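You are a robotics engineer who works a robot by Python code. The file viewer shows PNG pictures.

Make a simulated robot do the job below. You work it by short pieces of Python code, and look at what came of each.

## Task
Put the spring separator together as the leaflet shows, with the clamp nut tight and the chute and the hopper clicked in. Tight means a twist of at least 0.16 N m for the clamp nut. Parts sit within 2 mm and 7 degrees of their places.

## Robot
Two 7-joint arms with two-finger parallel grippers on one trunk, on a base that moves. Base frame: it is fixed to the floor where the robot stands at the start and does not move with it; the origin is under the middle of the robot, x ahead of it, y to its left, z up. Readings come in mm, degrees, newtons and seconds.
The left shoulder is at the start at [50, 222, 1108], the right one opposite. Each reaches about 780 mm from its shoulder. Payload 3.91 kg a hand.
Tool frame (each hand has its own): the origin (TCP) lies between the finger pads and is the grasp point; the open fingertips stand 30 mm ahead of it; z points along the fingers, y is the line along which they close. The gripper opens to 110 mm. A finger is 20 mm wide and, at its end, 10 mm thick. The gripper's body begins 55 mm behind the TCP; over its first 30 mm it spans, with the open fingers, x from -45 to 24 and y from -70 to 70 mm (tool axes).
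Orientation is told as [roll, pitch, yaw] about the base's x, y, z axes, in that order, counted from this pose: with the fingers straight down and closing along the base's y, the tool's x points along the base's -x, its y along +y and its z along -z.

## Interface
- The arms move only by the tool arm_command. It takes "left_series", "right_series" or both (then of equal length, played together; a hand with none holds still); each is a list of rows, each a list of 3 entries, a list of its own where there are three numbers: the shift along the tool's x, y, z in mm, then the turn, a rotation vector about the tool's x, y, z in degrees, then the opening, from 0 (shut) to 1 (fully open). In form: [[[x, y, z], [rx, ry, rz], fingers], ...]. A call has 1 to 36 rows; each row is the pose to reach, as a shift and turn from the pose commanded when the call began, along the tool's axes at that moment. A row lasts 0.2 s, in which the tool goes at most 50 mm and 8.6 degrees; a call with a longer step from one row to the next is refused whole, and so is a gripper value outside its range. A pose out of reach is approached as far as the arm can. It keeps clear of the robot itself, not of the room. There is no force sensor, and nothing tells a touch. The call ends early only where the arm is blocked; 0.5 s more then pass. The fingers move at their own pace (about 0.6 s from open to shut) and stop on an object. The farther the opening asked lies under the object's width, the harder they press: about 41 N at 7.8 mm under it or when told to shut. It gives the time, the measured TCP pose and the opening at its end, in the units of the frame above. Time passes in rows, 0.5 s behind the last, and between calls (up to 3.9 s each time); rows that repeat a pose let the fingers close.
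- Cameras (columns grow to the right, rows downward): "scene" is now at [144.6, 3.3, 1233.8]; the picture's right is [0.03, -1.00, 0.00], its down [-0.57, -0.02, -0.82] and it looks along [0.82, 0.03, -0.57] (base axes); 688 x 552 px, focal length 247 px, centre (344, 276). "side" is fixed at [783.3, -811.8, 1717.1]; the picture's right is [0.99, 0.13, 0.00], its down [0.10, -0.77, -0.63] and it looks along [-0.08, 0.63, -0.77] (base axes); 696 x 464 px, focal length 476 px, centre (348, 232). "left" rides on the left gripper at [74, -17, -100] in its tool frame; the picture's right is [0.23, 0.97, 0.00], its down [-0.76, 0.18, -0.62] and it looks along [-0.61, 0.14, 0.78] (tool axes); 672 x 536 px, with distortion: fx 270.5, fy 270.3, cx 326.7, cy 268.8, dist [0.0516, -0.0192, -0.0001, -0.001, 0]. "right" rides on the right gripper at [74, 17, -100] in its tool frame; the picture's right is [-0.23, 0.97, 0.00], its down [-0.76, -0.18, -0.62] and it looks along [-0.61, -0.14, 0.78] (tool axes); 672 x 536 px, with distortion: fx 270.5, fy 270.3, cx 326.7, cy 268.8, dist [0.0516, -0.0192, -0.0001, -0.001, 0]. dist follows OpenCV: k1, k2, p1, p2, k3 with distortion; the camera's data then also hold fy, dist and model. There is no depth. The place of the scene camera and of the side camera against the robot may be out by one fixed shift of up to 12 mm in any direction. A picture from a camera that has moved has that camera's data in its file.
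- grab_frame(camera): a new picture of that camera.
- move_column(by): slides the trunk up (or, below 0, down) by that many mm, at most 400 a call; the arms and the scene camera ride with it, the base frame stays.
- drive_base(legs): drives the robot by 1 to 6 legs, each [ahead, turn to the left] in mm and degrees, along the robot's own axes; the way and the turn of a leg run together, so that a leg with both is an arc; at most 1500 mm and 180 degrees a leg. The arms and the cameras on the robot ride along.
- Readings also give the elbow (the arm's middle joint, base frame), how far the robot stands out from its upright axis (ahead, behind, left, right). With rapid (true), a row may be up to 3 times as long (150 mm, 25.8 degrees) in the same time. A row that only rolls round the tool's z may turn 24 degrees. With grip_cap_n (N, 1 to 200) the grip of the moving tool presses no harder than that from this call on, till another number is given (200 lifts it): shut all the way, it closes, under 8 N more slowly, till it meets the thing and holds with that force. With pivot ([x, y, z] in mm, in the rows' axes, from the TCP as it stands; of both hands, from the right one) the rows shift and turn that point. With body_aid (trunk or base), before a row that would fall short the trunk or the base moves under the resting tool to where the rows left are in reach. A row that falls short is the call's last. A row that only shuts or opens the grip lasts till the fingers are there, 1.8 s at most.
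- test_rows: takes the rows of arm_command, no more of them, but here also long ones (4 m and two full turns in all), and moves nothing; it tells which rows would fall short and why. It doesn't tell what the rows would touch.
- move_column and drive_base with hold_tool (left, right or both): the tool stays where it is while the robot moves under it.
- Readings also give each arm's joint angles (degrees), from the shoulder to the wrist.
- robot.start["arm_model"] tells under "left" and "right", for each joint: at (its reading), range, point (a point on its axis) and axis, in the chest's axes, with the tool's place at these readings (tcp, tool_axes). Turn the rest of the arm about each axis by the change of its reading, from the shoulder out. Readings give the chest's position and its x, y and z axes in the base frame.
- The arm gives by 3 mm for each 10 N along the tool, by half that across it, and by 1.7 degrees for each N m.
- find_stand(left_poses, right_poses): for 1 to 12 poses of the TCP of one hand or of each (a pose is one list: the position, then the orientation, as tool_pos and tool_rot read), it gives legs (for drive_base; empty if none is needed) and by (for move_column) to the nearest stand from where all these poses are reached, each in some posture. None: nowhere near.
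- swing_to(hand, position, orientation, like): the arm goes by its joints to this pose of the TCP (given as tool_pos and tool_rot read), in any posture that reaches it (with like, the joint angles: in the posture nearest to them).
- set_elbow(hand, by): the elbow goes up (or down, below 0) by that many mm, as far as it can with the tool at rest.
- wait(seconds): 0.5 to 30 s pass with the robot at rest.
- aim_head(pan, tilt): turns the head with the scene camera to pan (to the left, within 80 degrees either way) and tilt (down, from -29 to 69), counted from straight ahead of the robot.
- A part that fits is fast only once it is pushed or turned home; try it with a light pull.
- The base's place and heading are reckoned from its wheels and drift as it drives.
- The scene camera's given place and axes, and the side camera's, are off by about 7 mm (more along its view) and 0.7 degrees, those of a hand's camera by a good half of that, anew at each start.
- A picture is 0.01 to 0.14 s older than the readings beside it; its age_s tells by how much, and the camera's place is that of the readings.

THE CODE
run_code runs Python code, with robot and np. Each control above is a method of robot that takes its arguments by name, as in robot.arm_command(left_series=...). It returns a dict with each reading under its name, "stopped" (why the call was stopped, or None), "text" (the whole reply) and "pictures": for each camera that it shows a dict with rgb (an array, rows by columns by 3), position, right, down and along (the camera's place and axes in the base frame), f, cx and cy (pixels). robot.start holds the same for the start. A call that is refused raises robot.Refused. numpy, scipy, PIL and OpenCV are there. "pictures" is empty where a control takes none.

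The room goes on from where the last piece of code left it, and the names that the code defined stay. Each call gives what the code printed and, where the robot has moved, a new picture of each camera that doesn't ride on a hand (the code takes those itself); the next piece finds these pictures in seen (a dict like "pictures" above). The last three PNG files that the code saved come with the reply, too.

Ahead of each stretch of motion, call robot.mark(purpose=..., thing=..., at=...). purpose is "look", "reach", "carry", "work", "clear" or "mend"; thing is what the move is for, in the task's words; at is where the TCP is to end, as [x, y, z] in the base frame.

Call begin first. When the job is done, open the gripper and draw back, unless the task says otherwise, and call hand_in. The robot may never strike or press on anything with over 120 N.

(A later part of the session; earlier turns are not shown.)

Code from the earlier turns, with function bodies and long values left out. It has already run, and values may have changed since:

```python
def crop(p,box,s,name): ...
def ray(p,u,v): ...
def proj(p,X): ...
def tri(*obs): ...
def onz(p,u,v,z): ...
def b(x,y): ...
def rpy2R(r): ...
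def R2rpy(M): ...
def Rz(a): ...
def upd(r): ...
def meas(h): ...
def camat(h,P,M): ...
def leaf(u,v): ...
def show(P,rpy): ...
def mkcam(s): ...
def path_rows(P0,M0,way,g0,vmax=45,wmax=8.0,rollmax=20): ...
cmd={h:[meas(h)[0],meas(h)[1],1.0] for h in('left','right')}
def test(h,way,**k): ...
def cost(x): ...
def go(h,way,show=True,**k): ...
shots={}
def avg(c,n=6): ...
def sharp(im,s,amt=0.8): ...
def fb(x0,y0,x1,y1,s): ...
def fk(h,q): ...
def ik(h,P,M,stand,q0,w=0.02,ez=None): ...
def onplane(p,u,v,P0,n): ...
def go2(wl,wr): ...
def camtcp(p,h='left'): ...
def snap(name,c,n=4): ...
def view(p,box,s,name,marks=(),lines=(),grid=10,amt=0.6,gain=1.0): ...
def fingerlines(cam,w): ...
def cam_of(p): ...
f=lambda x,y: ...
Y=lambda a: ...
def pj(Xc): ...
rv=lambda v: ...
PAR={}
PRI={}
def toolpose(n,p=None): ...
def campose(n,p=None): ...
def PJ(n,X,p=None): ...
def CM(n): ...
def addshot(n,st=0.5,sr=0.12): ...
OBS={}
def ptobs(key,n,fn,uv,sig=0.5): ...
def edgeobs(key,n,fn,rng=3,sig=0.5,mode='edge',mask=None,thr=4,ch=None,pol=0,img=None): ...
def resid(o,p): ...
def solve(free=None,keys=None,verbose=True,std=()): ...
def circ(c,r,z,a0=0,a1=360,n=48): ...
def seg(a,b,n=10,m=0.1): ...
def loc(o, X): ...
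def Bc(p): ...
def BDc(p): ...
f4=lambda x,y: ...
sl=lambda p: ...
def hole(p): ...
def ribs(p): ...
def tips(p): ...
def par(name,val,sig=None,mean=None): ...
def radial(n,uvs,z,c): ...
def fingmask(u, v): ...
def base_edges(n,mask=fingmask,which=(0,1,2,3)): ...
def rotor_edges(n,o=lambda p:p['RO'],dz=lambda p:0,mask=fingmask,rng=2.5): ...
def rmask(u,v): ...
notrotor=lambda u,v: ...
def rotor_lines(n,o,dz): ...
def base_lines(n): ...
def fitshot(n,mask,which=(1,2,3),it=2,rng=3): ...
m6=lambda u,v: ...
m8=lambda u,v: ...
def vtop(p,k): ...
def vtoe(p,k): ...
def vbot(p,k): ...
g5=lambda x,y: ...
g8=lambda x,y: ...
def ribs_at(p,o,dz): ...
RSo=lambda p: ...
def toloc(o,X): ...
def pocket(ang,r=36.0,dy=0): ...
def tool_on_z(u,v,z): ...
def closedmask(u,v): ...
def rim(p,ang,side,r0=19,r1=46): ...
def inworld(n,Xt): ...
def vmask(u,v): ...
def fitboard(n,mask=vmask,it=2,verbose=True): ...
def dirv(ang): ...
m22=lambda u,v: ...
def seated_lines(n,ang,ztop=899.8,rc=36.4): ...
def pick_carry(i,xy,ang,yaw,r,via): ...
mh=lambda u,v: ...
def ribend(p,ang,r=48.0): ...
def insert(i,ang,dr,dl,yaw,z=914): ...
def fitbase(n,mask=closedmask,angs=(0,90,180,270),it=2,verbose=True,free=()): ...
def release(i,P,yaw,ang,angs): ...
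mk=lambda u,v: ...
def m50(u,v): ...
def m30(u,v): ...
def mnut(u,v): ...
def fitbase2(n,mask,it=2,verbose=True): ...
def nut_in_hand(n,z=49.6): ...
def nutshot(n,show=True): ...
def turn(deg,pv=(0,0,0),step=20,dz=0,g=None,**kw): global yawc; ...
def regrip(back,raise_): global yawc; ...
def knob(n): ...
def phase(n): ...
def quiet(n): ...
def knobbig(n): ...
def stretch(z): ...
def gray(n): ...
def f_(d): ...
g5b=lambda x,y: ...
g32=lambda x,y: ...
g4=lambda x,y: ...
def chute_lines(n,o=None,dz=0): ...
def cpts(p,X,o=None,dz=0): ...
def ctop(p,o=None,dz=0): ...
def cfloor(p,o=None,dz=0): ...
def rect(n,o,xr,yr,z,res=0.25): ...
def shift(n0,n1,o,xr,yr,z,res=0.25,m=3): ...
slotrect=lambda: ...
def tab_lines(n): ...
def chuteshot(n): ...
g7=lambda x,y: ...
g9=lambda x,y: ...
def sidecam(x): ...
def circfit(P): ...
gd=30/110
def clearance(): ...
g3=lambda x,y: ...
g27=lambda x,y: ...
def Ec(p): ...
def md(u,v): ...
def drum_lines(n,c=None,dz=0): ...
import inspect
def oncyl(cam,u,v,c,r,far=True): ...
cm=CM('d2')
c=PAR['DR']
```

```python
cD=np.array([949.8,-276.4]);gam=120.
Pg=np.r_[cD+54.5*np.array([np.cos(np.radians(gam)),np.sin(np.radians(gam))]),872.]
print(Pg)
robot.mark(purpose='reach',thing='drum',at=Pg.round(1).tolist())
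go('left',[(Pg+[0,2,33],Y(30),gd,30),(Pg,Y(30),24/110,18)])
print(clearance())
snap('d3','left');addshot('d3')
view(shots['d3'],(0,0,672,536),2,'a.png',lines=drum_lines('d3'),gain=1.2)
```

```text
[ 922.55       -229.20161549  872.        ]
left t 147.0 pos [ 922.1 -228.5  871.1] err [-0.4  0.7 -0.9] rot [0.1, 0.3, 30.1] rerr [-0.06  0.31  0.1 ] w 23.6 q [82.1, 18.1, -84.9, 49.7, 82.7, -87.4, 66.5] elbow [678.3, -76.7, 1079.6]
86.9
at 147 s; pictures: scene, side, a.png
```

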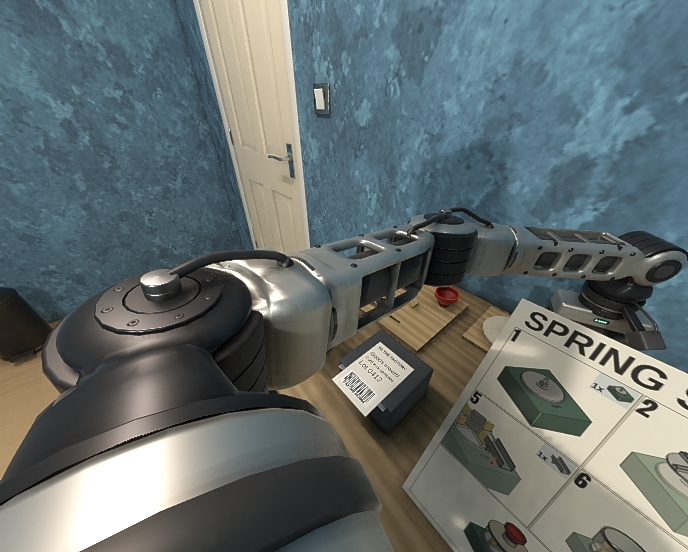

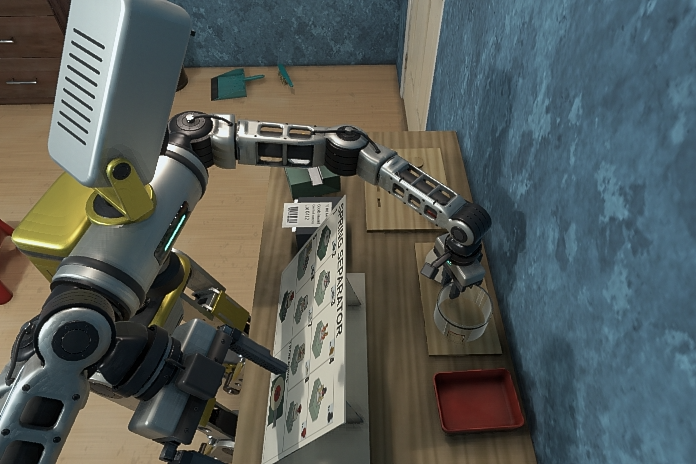

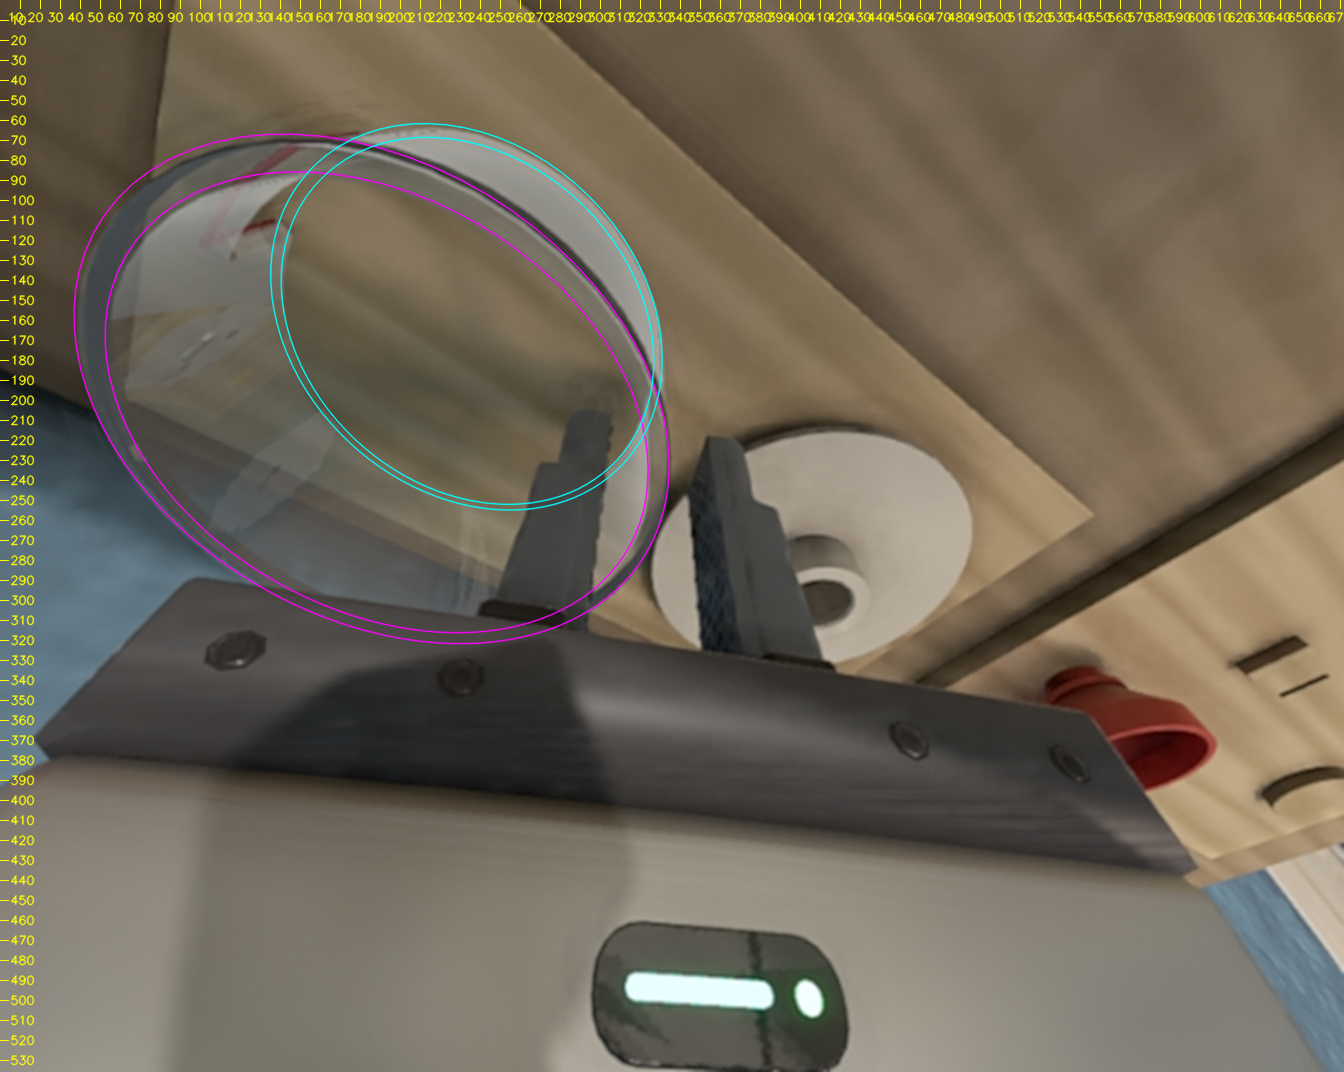

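```python
view(shots['d3'],(30,50,350,320),4,'a.png',gain=1.3)
view(shots['d3'],(310,190,510,350),6,'b.png',gain=1.0)
for k in ['dt2','dti2','dbo2','dbi2','dbo1','dti1','ldd1','lcd1','lid1','ldd2','lid2','lcd2','ee0d1','ee3d1','ee0d2','ee3d2','bde2d1','bde2d2','e0','e1','e2','e2b']:
    o=OBS[k];print(k,o['n'],len(o['uv']),o['uv'].min(0).round(),o['uv'].max(0).round(),np.sqrt(np.mean(resid(o,PAR)**2)).round(2))
print(PAR['E'],PAR['Eext'],PAR['LD'],PAR['LDd'],PAR['LDc'])
print({k:PRI[k] for k in ['DRtop','DRbot','Ez','LD','LDd','LDc','E','Eext','d_d1']})
```

```text
dt2 d2 39 [94. 44.] [245. 256.] 0.54
dti2 d2 17 [104.  71.] [128. 174.] 1.09
dbo2 d2 20 [255.  52.] [315. 153.] 0.22
dbi2 d2 28 [161.  98.] [267. 211.] 0.75
dbo1 d1 20 [66. 95.] [167. 206.] 1.11
dti1 d1 11 [ 26. 257.] [ 96. 271.] 0.82
ldd1 d1 49 [186. 131.] [322. 253.] 0.27
lcd1 d1 24 [238. 199.] [265. 225.] 0.3
lid1 d1 24 [238. 199.] [265. 225.] 0.31
ldd2 d2 49 [316. 169.] [451. 277.] 0.24
lid2 d2 7 [393. 235.] [400. 248.] 0.29
lcd2 d2 7 [393. 235.] [400. 248.] 0.28
ee0d1 d1 24 [322. 139.] [353. 273.] 1.09
ee3d1 d1 7 [18. 52.] [284. 119.] 1.21
ee0d2 d2 16 [416. 216.] [493. 282.] 0.59
ee3d2 d2 5 [321.  56.] [455. 177.] 0.86
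bde2d1 d1 20 [379.  14.] [448. 213.] 0.26
bde2d2 d2 28 [443. 139.] [656. 299.] 0.26
e0 n1 1 [192.  76.] [192.  76.] 4.1
e1 d1 2 [323. 125.] [356. 273.] 4.85
e2 d2 1 [504. 207.] [504. 207.] 5.64
e2b d2 1 [439. 301.] [439. 301.] 1.5
[850.61911727 -78.56223764   6.36691396] [ 150. -291.] [ 929.29669649 -143.37032986] [ 58.53684971 816.48867181] [ 12.23459122  12.24206619 833.90902321]
{'DRtop': (array([ 57.6,  53.7, 868. ]), array(30.)), 'DRbot': (array([57.3, 53.7]), array(30.)), 'Ez': (array([804.]), array(30.)), 'LD': (array([ 932. , -139.7]), array(30.)), 'LDd': (array([ 58.8, 812. ]), array(30.)), 'LDc': (array([ 16.7,  11.5, 830. ]), array(30.)), 'E': (array([848.6, -80. ,   7.9]), array(30.)), 'Eext': (array([ 150., -291.]), array(30.)), 'd_d1': (array([0., 0., 0., 0., 0., 0.]), array([0.8 , 0.8 , 0.8 , 0.15, 0.15, 0.15]))}
at 147 s; pictures: a.png, b.png
```

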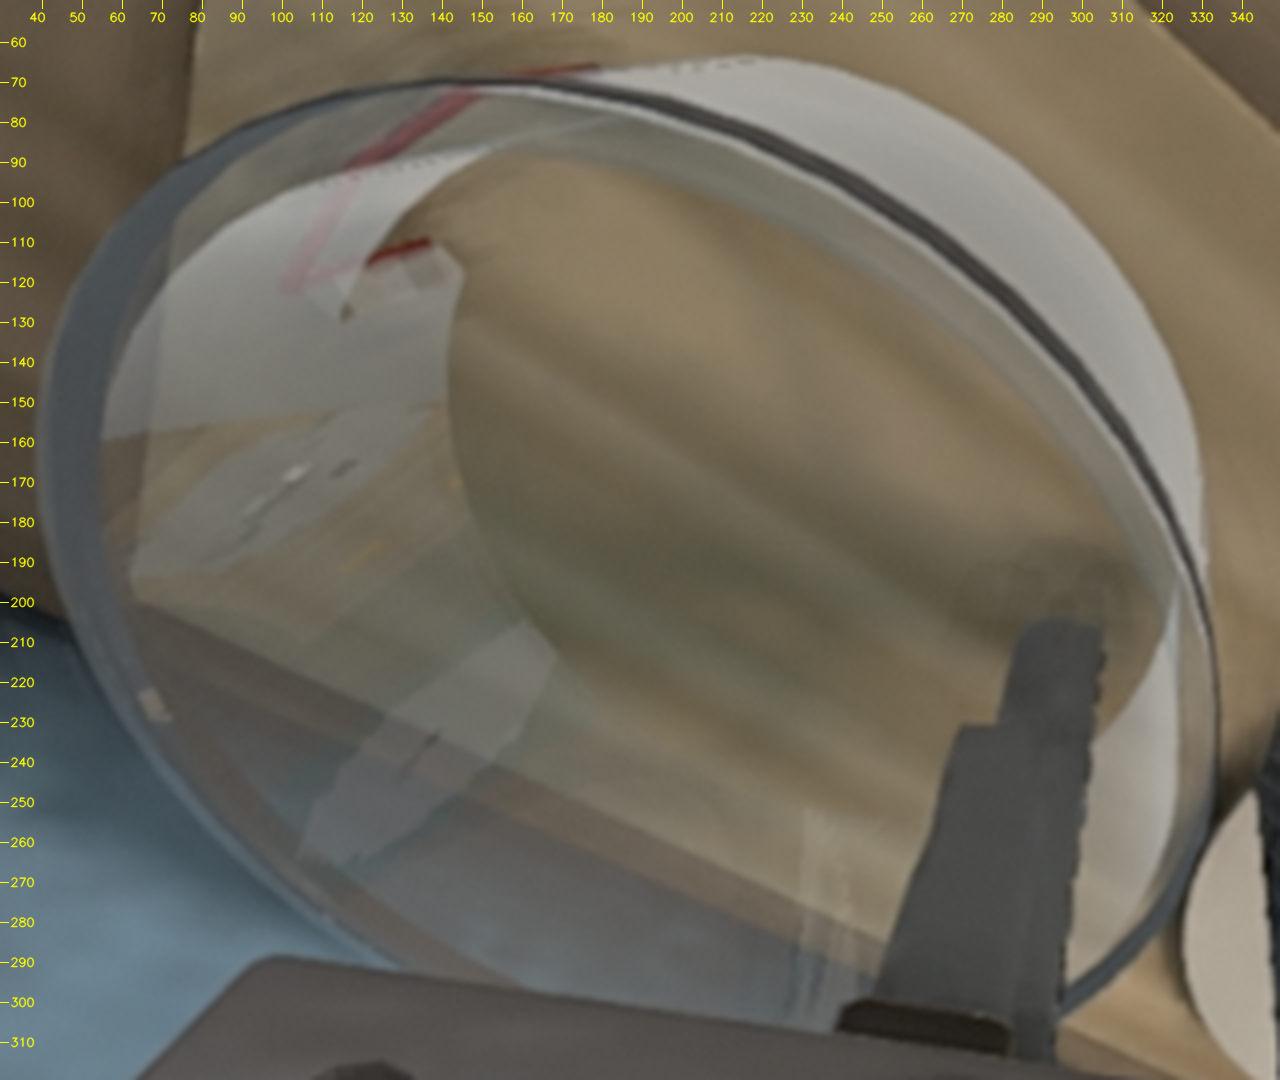

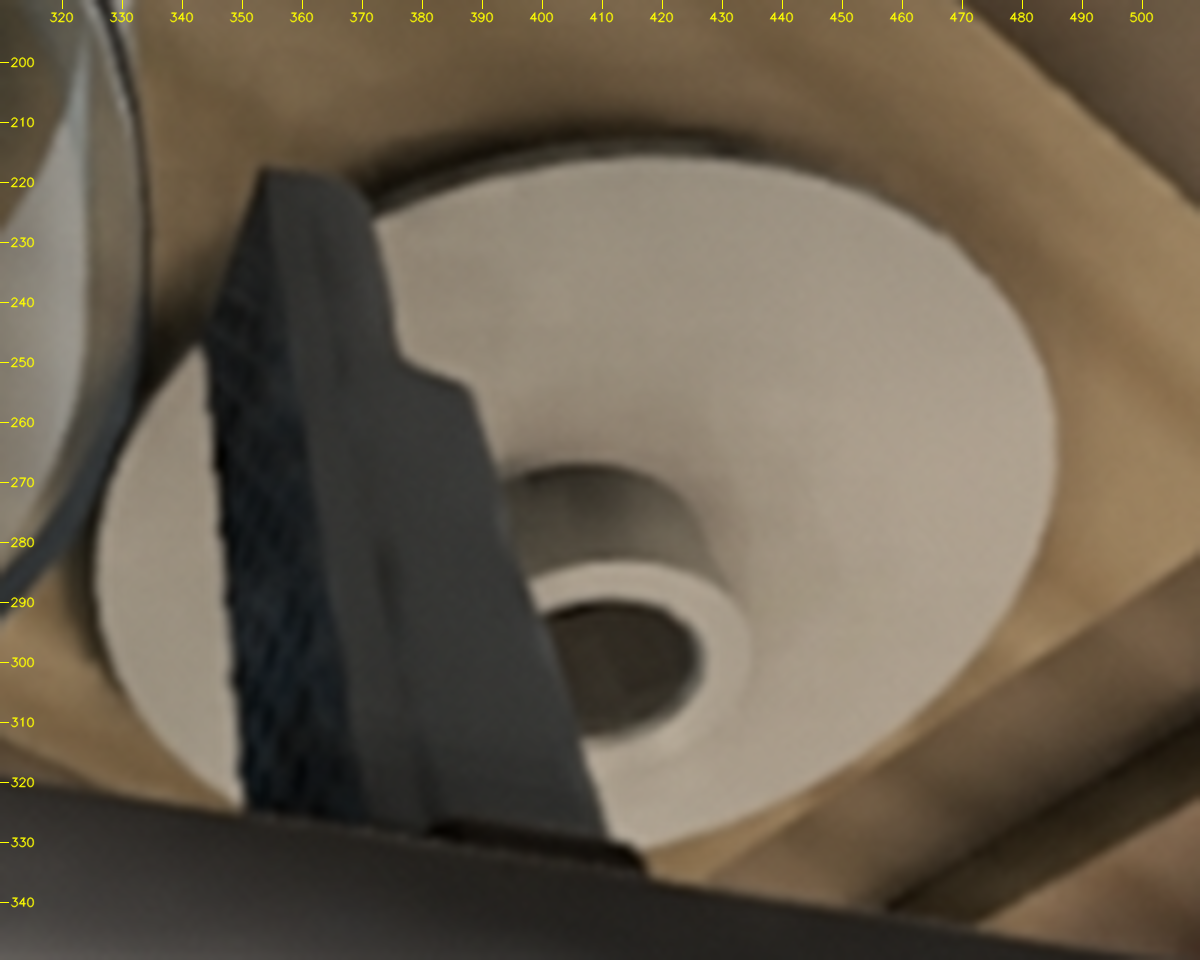

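```python
for k in ['dt2','dti2','dbo2','dbi2','dbo1','dti1','ldd1','lcd1','lid1','ldd2','lid2','lcd2','ee0d1','ee3d1','ee0d2','ee3d2','e0','e1','e2','e2b']:
    OBS.pop(k,None)
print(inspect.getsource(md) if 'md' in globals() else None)
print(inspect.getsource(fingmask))
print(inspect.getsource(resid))
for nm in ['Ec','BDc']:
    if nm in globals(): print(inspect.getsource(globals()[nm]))
print(PAR['BD'],PAR['BDz'],PAR['BDext'])
# board 2 corner
print(tri((CM('d1'),356,125.5),(CM('d2'),503.5,206.5),(CM('d3'),546,257)))
view(shots['d1'],(170,110,380,290),6,'a.png')
view(shots['d2'],(305,150,515,310),6,'b.png')
view(shots['d3'],(480,210,620,400),6,'c.png')
```

```text
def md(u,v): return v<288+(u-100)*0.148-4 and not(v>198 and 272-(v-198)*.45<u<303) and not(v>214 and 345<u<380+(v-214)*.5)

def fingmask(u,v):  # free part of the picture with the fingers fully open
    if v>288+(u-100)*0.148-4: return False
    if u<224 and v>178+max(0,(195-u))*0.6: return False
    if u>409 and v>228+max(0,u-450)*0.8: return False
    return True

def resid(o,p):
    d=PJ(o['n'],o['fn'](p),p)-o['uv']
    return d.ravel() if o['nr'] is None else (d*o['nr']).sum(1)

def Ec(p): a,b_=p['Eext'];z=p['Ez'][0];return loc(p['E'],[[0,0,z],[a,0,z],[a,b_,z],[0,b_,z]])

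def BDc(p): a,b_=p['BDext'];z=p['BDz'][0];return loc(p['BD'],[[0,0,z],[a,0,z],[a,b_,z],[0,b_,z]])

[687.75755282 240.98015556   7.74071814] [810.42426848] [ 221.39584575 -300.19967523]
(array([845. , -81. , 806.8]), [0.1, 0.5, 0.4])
at 147 s; pictures: a.png, b.png, c.png
```

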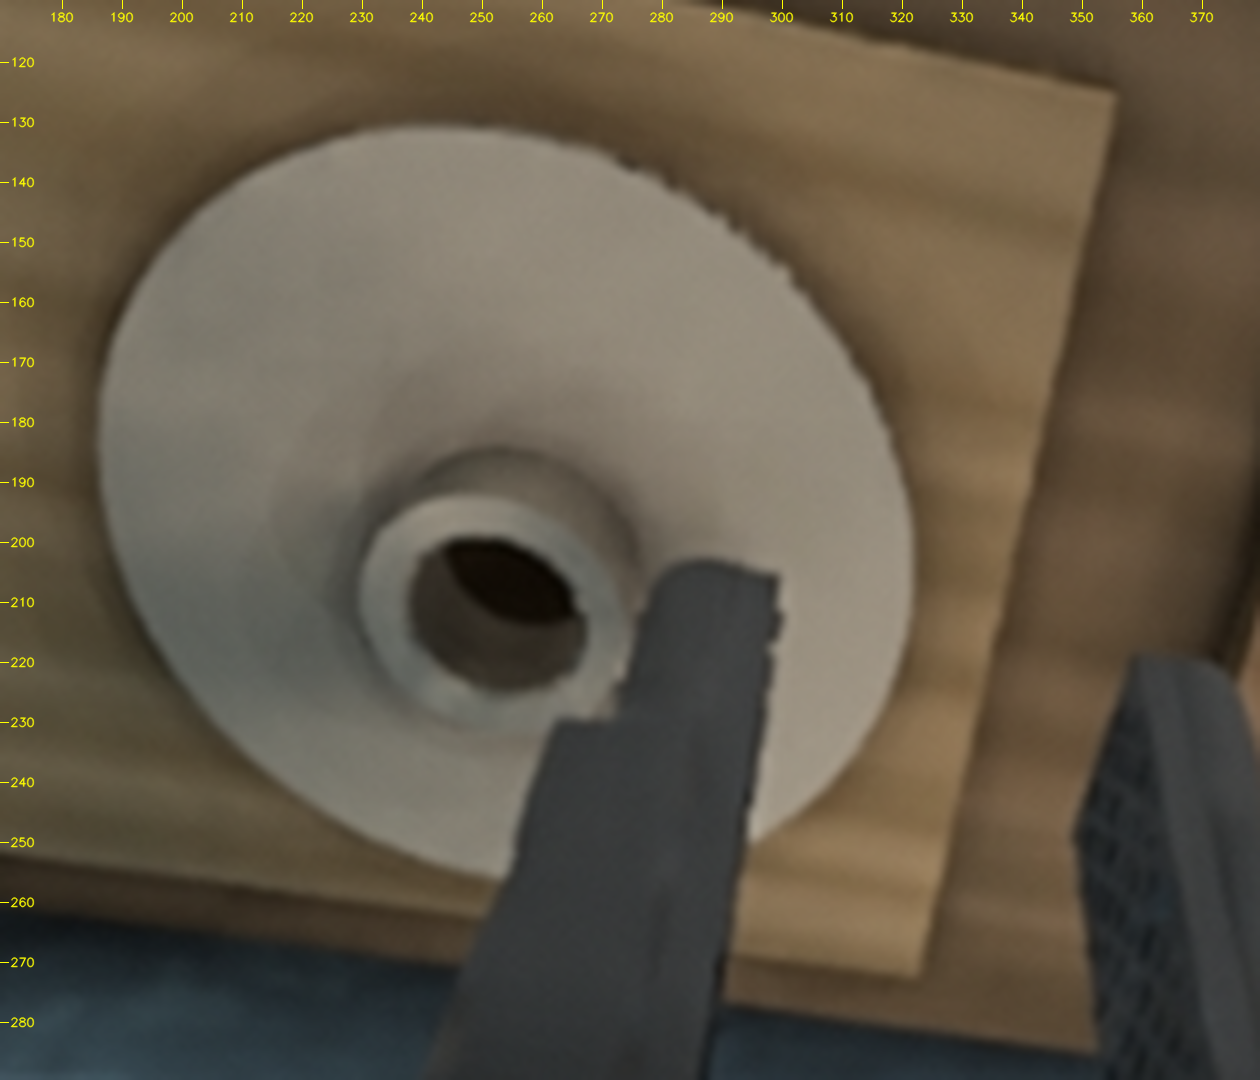

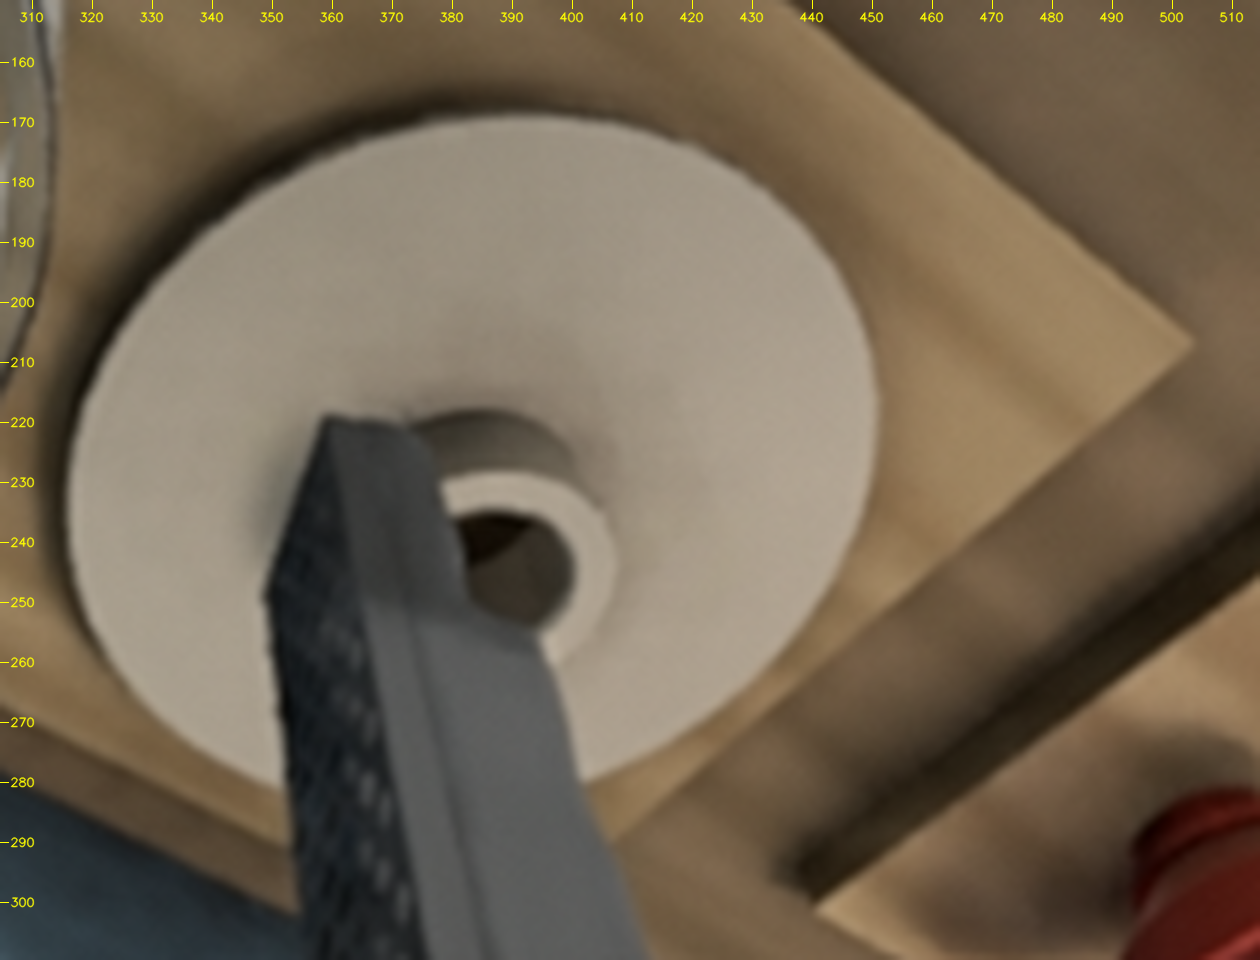

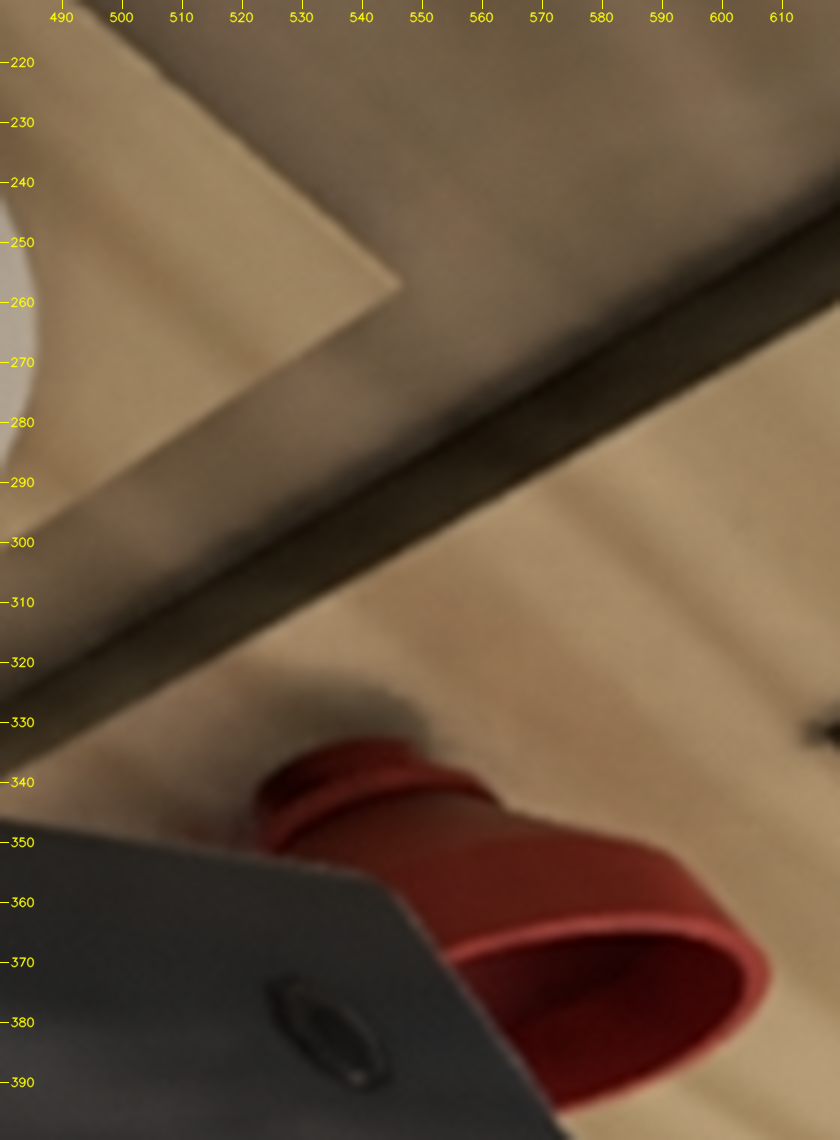

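```python
def m24(u,v): return v<288+(u-100)*0.148-4 and not(v>200 and 277-(v-200)*.45<u<309) and not(v>213 and 340<u<376+(v-213)*.5)
MK={'d1':md,'d2':md,'d3':m24}
for n in ['d1','d2','d3']: par('d_'+n,np.zeros(6),[.6]*3+[.15]*3)
print(onz(CM('d1'),323,272.5,806),onz(CM('d1'),356,125.5,806),onz(CM('d1'),18,52,806),onz(CM('d2'),102,166,806))
par('E',[845,-81,6.]);par('Ez',[806.]);par('Eext',[158,-291.])
ptobs('eC1','d1',lambda p:Ec(p)[:2],[[356,125.3],[323.3,272.5]],0.5)
ptobs('eC2','d2',lambda p:Ec(p)[:1],[[503.7,206.7]],0.5)
ptobs('eC3','d3',lambda p:Ec(p)[:1],[[546.8,257]],0.5)
solve(free=['E','Ez','Eext'],keys=['eC1','eC2','eC3'])
par('LD',[929.3,-143.4]);par('LDd',[58.5,816]);par('LDc',[17.5,12.2,834])
FR=['E','Ez','Eext','LD','LDd','LDc','d_d1','d_d2','d_d3']
for it in range(3):
    for n in MK:
        cm=CM(n);m=MK[n]
        nol=lambda u,v,cm=cm,m=m: m(u,v) and np.linalg.norm(onz(cm,u,v,816)[:2]-PAR['LD'])>62 and min(np.linalg.norm(onz(cm,u,v,z)[:2]-PAR['DR']) for z in (806,825,845,868))>61
        edgeobs('ldd'+n,n,lambda p:circ(p['LD'],p['LDd'][0],p['LDd'][1],n=60),rng=2.5,sig=0.35,mask=m,thr=4)
        edgeobs('lid'+n,n,lambda p:circ(p['LD'],p['LDc'][1],p['LDc'][2],n=30),rng=2,sig=0.35,mask=m,thr=6)
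        edgeobs('lcd'+n,n,lambda p:circ(p['LD'],p['LDc'][0],p['LDc'][2],n=30),rng=2,sig=0.5,mask=m,thr=3)
        edgeobs('ee0'+n,n,lambda p:seg(Ec(p)[0],Ec(p)[1],30,0.03),rng=2.5,sig=0.4,mask=nol,thr=3)
        edgeobs('ee3'+n,n,lambda p:seg(Ec(p)[3],Ec(p)[0],40,0.03),rng=2.5,sig=0.4,mask=nol,thr=3)
        edgeobs('bde2'+n,n,lambda p:seg(BDc(p)[2],BDc(p)[3],40,0.03),rng=2.5,sig=0.4,mask=m,thr=3)
    keys=[k for k in OBS if OBS[k]['n'] in MK]
    solve(free=FR,keys=keys,verbose=(it==2))
```

```text
[995.8 -60.4 806. ] [845.9 -81.4 806. ] [ 877.2 -312.6  806. ] [1033.8 -345.8  806. ]
  E [845.21 -81.87   8.1 ] +- [0.2  0.43 0.26]
  Ez [808.56] +- [0.56]
  Eext [ 149.94 -291.  ] +- [ 0.87 30.  ]
{'eC1': (2, 0.12), 'eC2': (1, 0.14), 'eC3': (1, 0.31)}
  E [844.86 -81.12   7.86] +- [0.42 0.25 0.08]
  Ez [807.2] +- [0.3]
  Eext [ 151.01 -297.94] +- [ 0.84 26.11]
  LD [ 929.44 -143.28] +- [0.43 0.24]
  LDd [ 58.35 816.93] +- [0.15 0.4 ]
  LDc [ 18.04  12.37 834.85] +- [0.13 0.1  0.38]
  d_d1 [-0.22  0.4   0.12  0.1   0.06  0.14] +- [0.42 0.34 0.41 0.12 0.13 0.08]
  d_d2 [ 0.28 -0.25 -0.18 -0.02 -0.08  0.18] +- [0.39 0.38 0.41 0.1  0.1  0.09]
  d_d3 [-0.06 -0.15 -0.39 -0.06 -0.02 -0.06] +- [0.38 0.39 0.37 0.1  0.1  0.09]
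{'bde2d1': (27, 0.2), 'bde2d2': (38, 0.17), 'eC1': (2, 0.51), 'eC2': (1, 0.48), 'eC3': (1, 0.19), 'lddd1': (49, 0.32), 'lidd1': (24, 0.5), 'lcdd1': (17, 0.18), 'ee0d1': (30, 0.13), 'ee3d1': (34, 0.14), 'lddd2': (49, 0.17), 'lidd2': (7, 0.16), 'lcdd2': (11, 0.09), 'ee0d2': (21, 0.09), 'ee3d2': (31, 0.1), 'lddd3': (40, 0.43), 'lidd3': (9, 0.23), 'lcdd3': (8, 0.15), 'ee0d3': (18, 0.78), 'ee3d3': (32, 0.15), 'bde2d3': (27, 0.08)}
at 147 s; pictures: none, as the robot has not moved
```

```python
top3=[(38.5,160),(40,180),(47,205),(60,232),(80,262),(105,285),(47,125),(60,105),(76,89),(100,77),(140,68.5),(333.5,215),(334.5,235),(331,258),(320,281),(300,299)]
top2=[(95,118),(98,92),(110,68),(130,51),(150,42),(175,39.3),(99,152),(110,180),(130,208),(160,236),(200,253),(235,256.5),(313.8,175),(311,198)]
for z in [862,864,866,868,870]:
    print(z,circfit([onz(CM('d3'),*uv,z) for uv in top3]),circfit([onz(CM('d2'),*uv,z) for uv in top2]))
bo3=[(220,64),(250,69.5),(280,86),(300,105),(318,133),(328,160),(330,180)]
bi3=[(145.5,119),(141.5,140),(143,160),(149,180),(160,203),(170,215),(322,203),(315,220),(304,233)]
for P in (bo3,bi3):
    X=np.array([onz(CM('d3'),*uv,807) for uv in P]);print(circfit(X),np.linalg.norm(X[:,:2]-cD,axis=1).round(1))
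```

```text
862 (array([ 957.8, -275.9]), np.float64(61.3)) (array([ 955.2, -276.4]), np.float64(60.0))
864 (array([ 956.1, -275.9]), np.float64(60.2)) (array([ 954.1, -276.2]), np.float64(59.3))
866 (array([ 954.5, -276. ]), np.float64(59.1)) (array([ 952.9, -276.1]), np.float64(58.5))
868 (array([ 952.8, -276.1]), np.float64(58.0)) (array([ 951.9, -275.9]), np.float64(57.8))
870 (array([ 951.2, -276.2]), np.float64(56.8)) (array([ 950.8, -275.8]), np.float64(57.0))
(array([ 948.2, -276.8]), np.float64(54.5)) [55.8 56.4 56.4 56.  55.5 55.6 55.4]
(array([ 951.5, -276.1]), np.float64(52.5)) [52.5 52.8 52.9 53.1 54.3 54.3 52.3 52.5 52.2]
at 147 s; pictures: none, as the robot has not moved
```

```python
go('left',[(Pg,Y(30),0.0)])
snap('d4','left');addshot('d4')
PAR['DR']=np.array([950.3,-276.1]);PAR['DRtop']=np.array([56.4,52.4,871.]);PAR['DRbot']=np.array([56.4,52.4])
view(shots['d4'],(30,50,370,330),4,'a.png',gain=1.3,lines=drum_lines('d4'))
view(shots['d3'],(30,50,370,330),4,'b.png',gain=1.3,lines=drum_lines('d3'))
```

```text
left t 147.6 pos [ 922.1 -228.7  871.2] err [-0.4  0.5 -0.8] rot [0.1, 0.3, 30.1] rerr [-0.06  0.31  0.1 ] w 4.0 q [82.1, 18.1, -84.8, 49.7, 82.7, -87.4, 66.5] elbow [678.3, -76.7, 1079.6]
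at 148 s; pictures: scene, side, a.png, b.png
```

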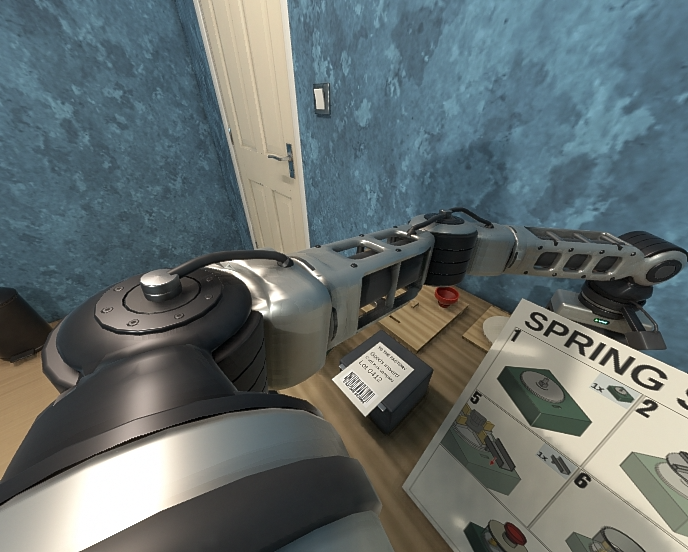

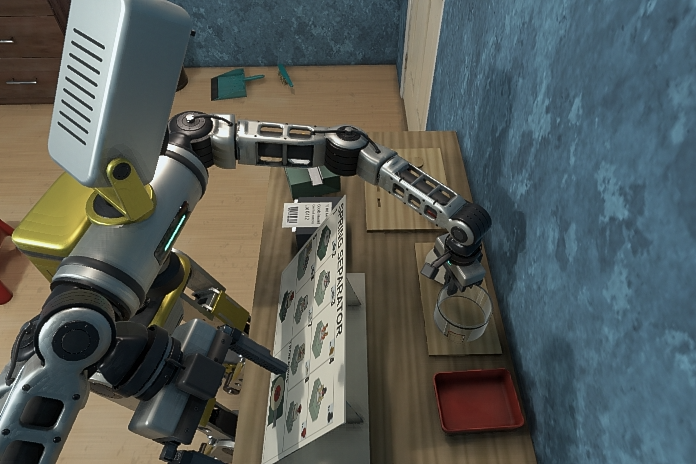

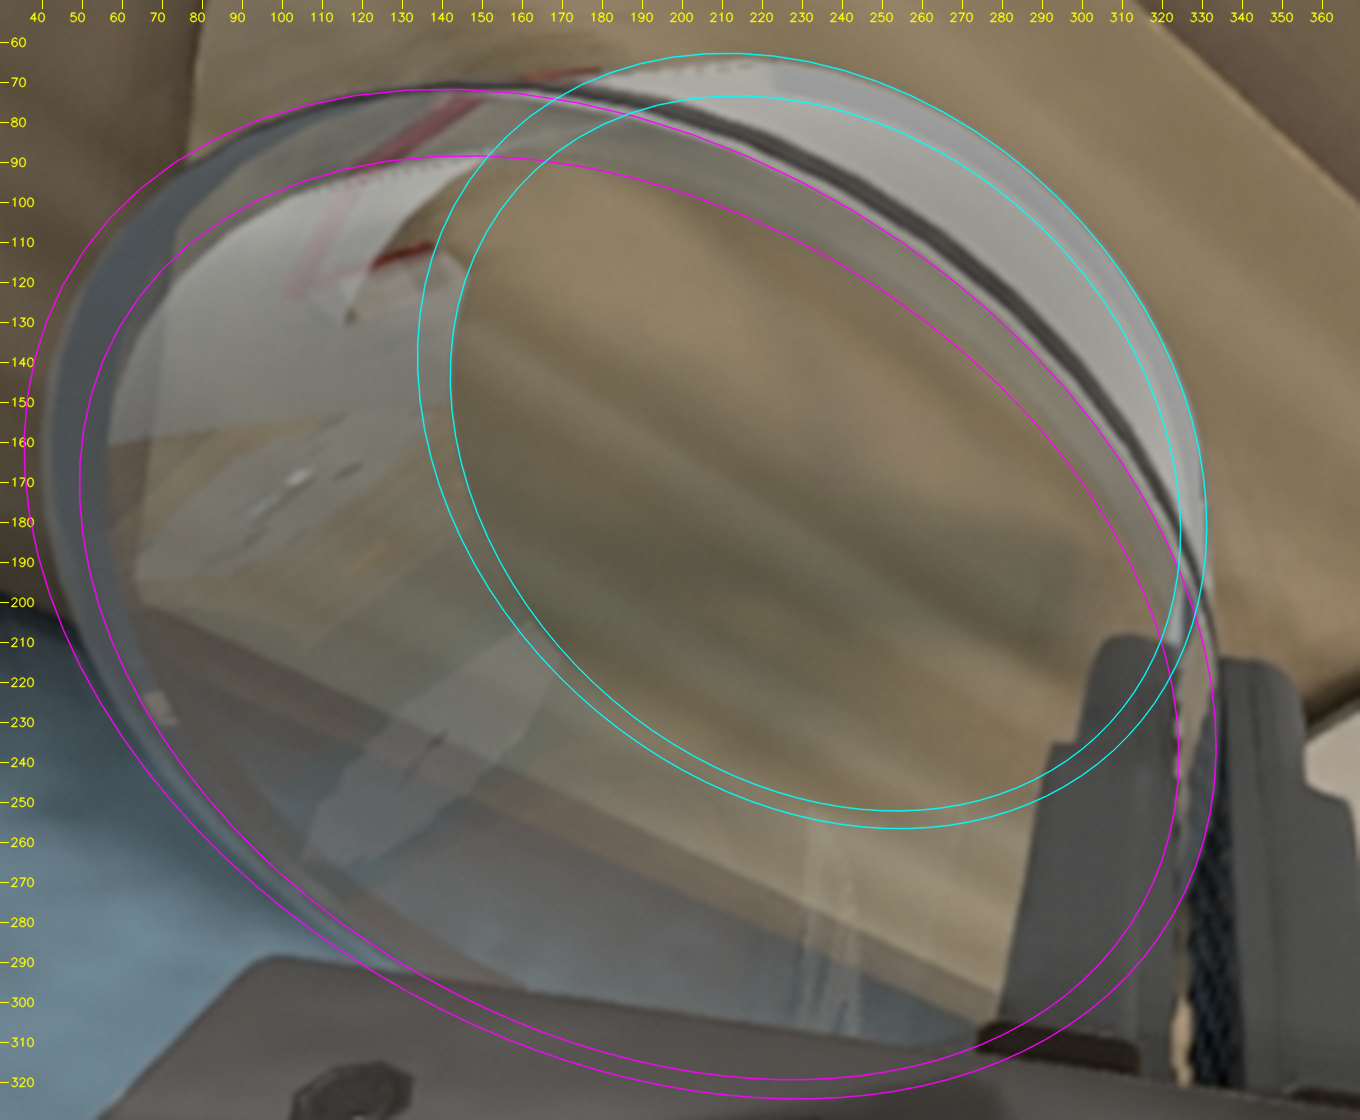

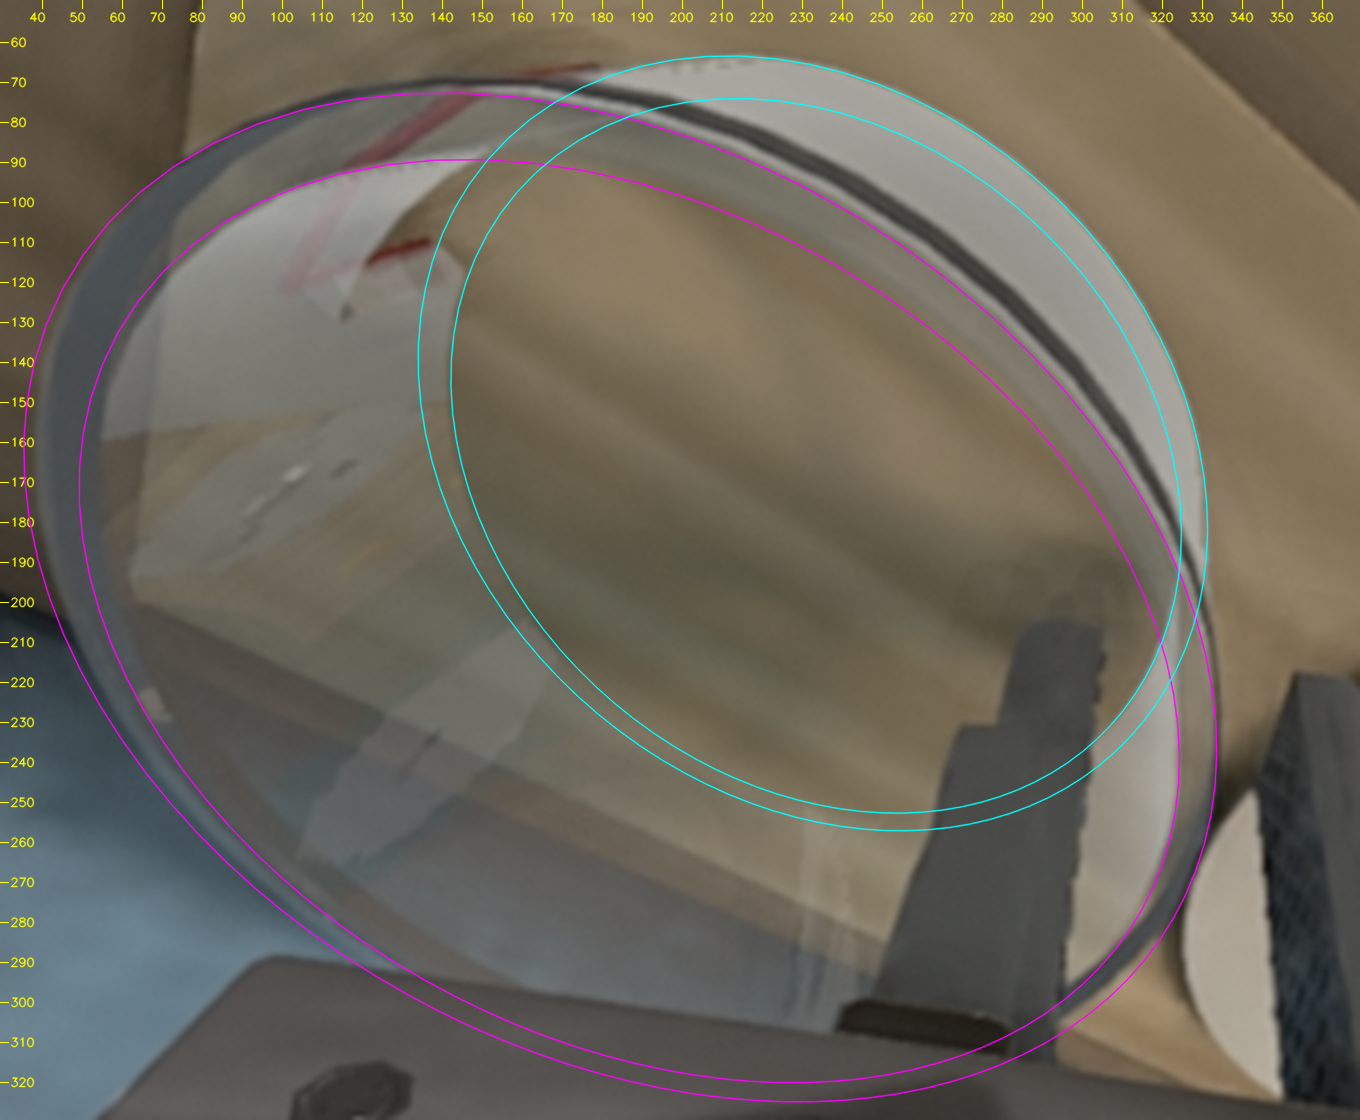

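```python
def curveobs(key,n,fn,uv,sig=0.6):
    """uv: manual points on curve fn(p) (dense)"""
    c=PJ(n,fn(PAR));uv=np.array(uv,float);ix=np.array([np.argmin(np.linalg.norm(c-q,axis=1)) for q in uv])
    t=np.gradient(c,axis=0);t/=np.linalg.norm(t,axis=1)[:,None];nr=np.stack([t[:,1],-t[:,0]],1)[ix]
    OBS[key]=dict(n=n,fn=(lambda p,fn=fn,ix=ix:fn(p)[ix]),uv=uv,nr=nr,sig=sig)
par('DR',[950.3,-276.1]);par('DD',[56.4,52.4,870.,870.])
top3n=[(170,70),(200,76),(230,88),(260,106),(290,133),(310,160),(325,188)]
ti3=[(55,160),(58,140),(70,120),(90,102),(110,94),(56,180),(323.5,225),(323,250),(318,272),(305,293),(260,125),(220,102),(290,155)]
for it in range(3):
    curveobs('dto3','d3',lambda p:circ(p['DR'],p['DD'][0],p['DD'][2],n=720),top3)
    curveobs('dto2','d2',lambda p:circ(p['DR'],p['DD'][0],p['DD'][2],n=720),top2)
    curveobs('dti3','d3',lambda p:circ(p['DR'],p['DD'][1],p['DD'][3],n=720),ti3,1.5)
    curveobs('dbo3','d3',lambda p:circ(p['DR'],p['DD'][0],p['Ez'][0],n=720),bo3)
    curveobs('dbi3','d3',lambda p:circ(p['DR'],p['DD'][1],p['Ez'][0],n=720),bi3,1.0)
    solve(free=['DR','DD'],keys=['dto3','dto2','dti3','dbo3','dbi3'],verbose=(it==2))
PAR['DRtop']=PAR['DD'][:3].copy();PAR['DRbot']=PAR['DD'][:2].copy()
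view(shots['d3'],(30,50,370,330),4,'b.png',gain=1.3,lines=drum_lines('d3'))
view(shots['d1'],(0,80,200,290),6,'a.png',gain=1.3,lines=drum_lines('d1'))
```

```text
DR [ 950.73 -276.14] +- [0.26 0.08]
  DD [ 57.05  52.78 868.79 868.04] +- [0.21 0.17 0.41 0.63]
{'dto3': (16, 2.28), 'dto2': (14, 1.28), 'dti3': (13, 1.43), 'dbo3': (7, 1.14), 'dbi3': (9, 0.67)}
at 148 s; pictures: b.png, a.png
```

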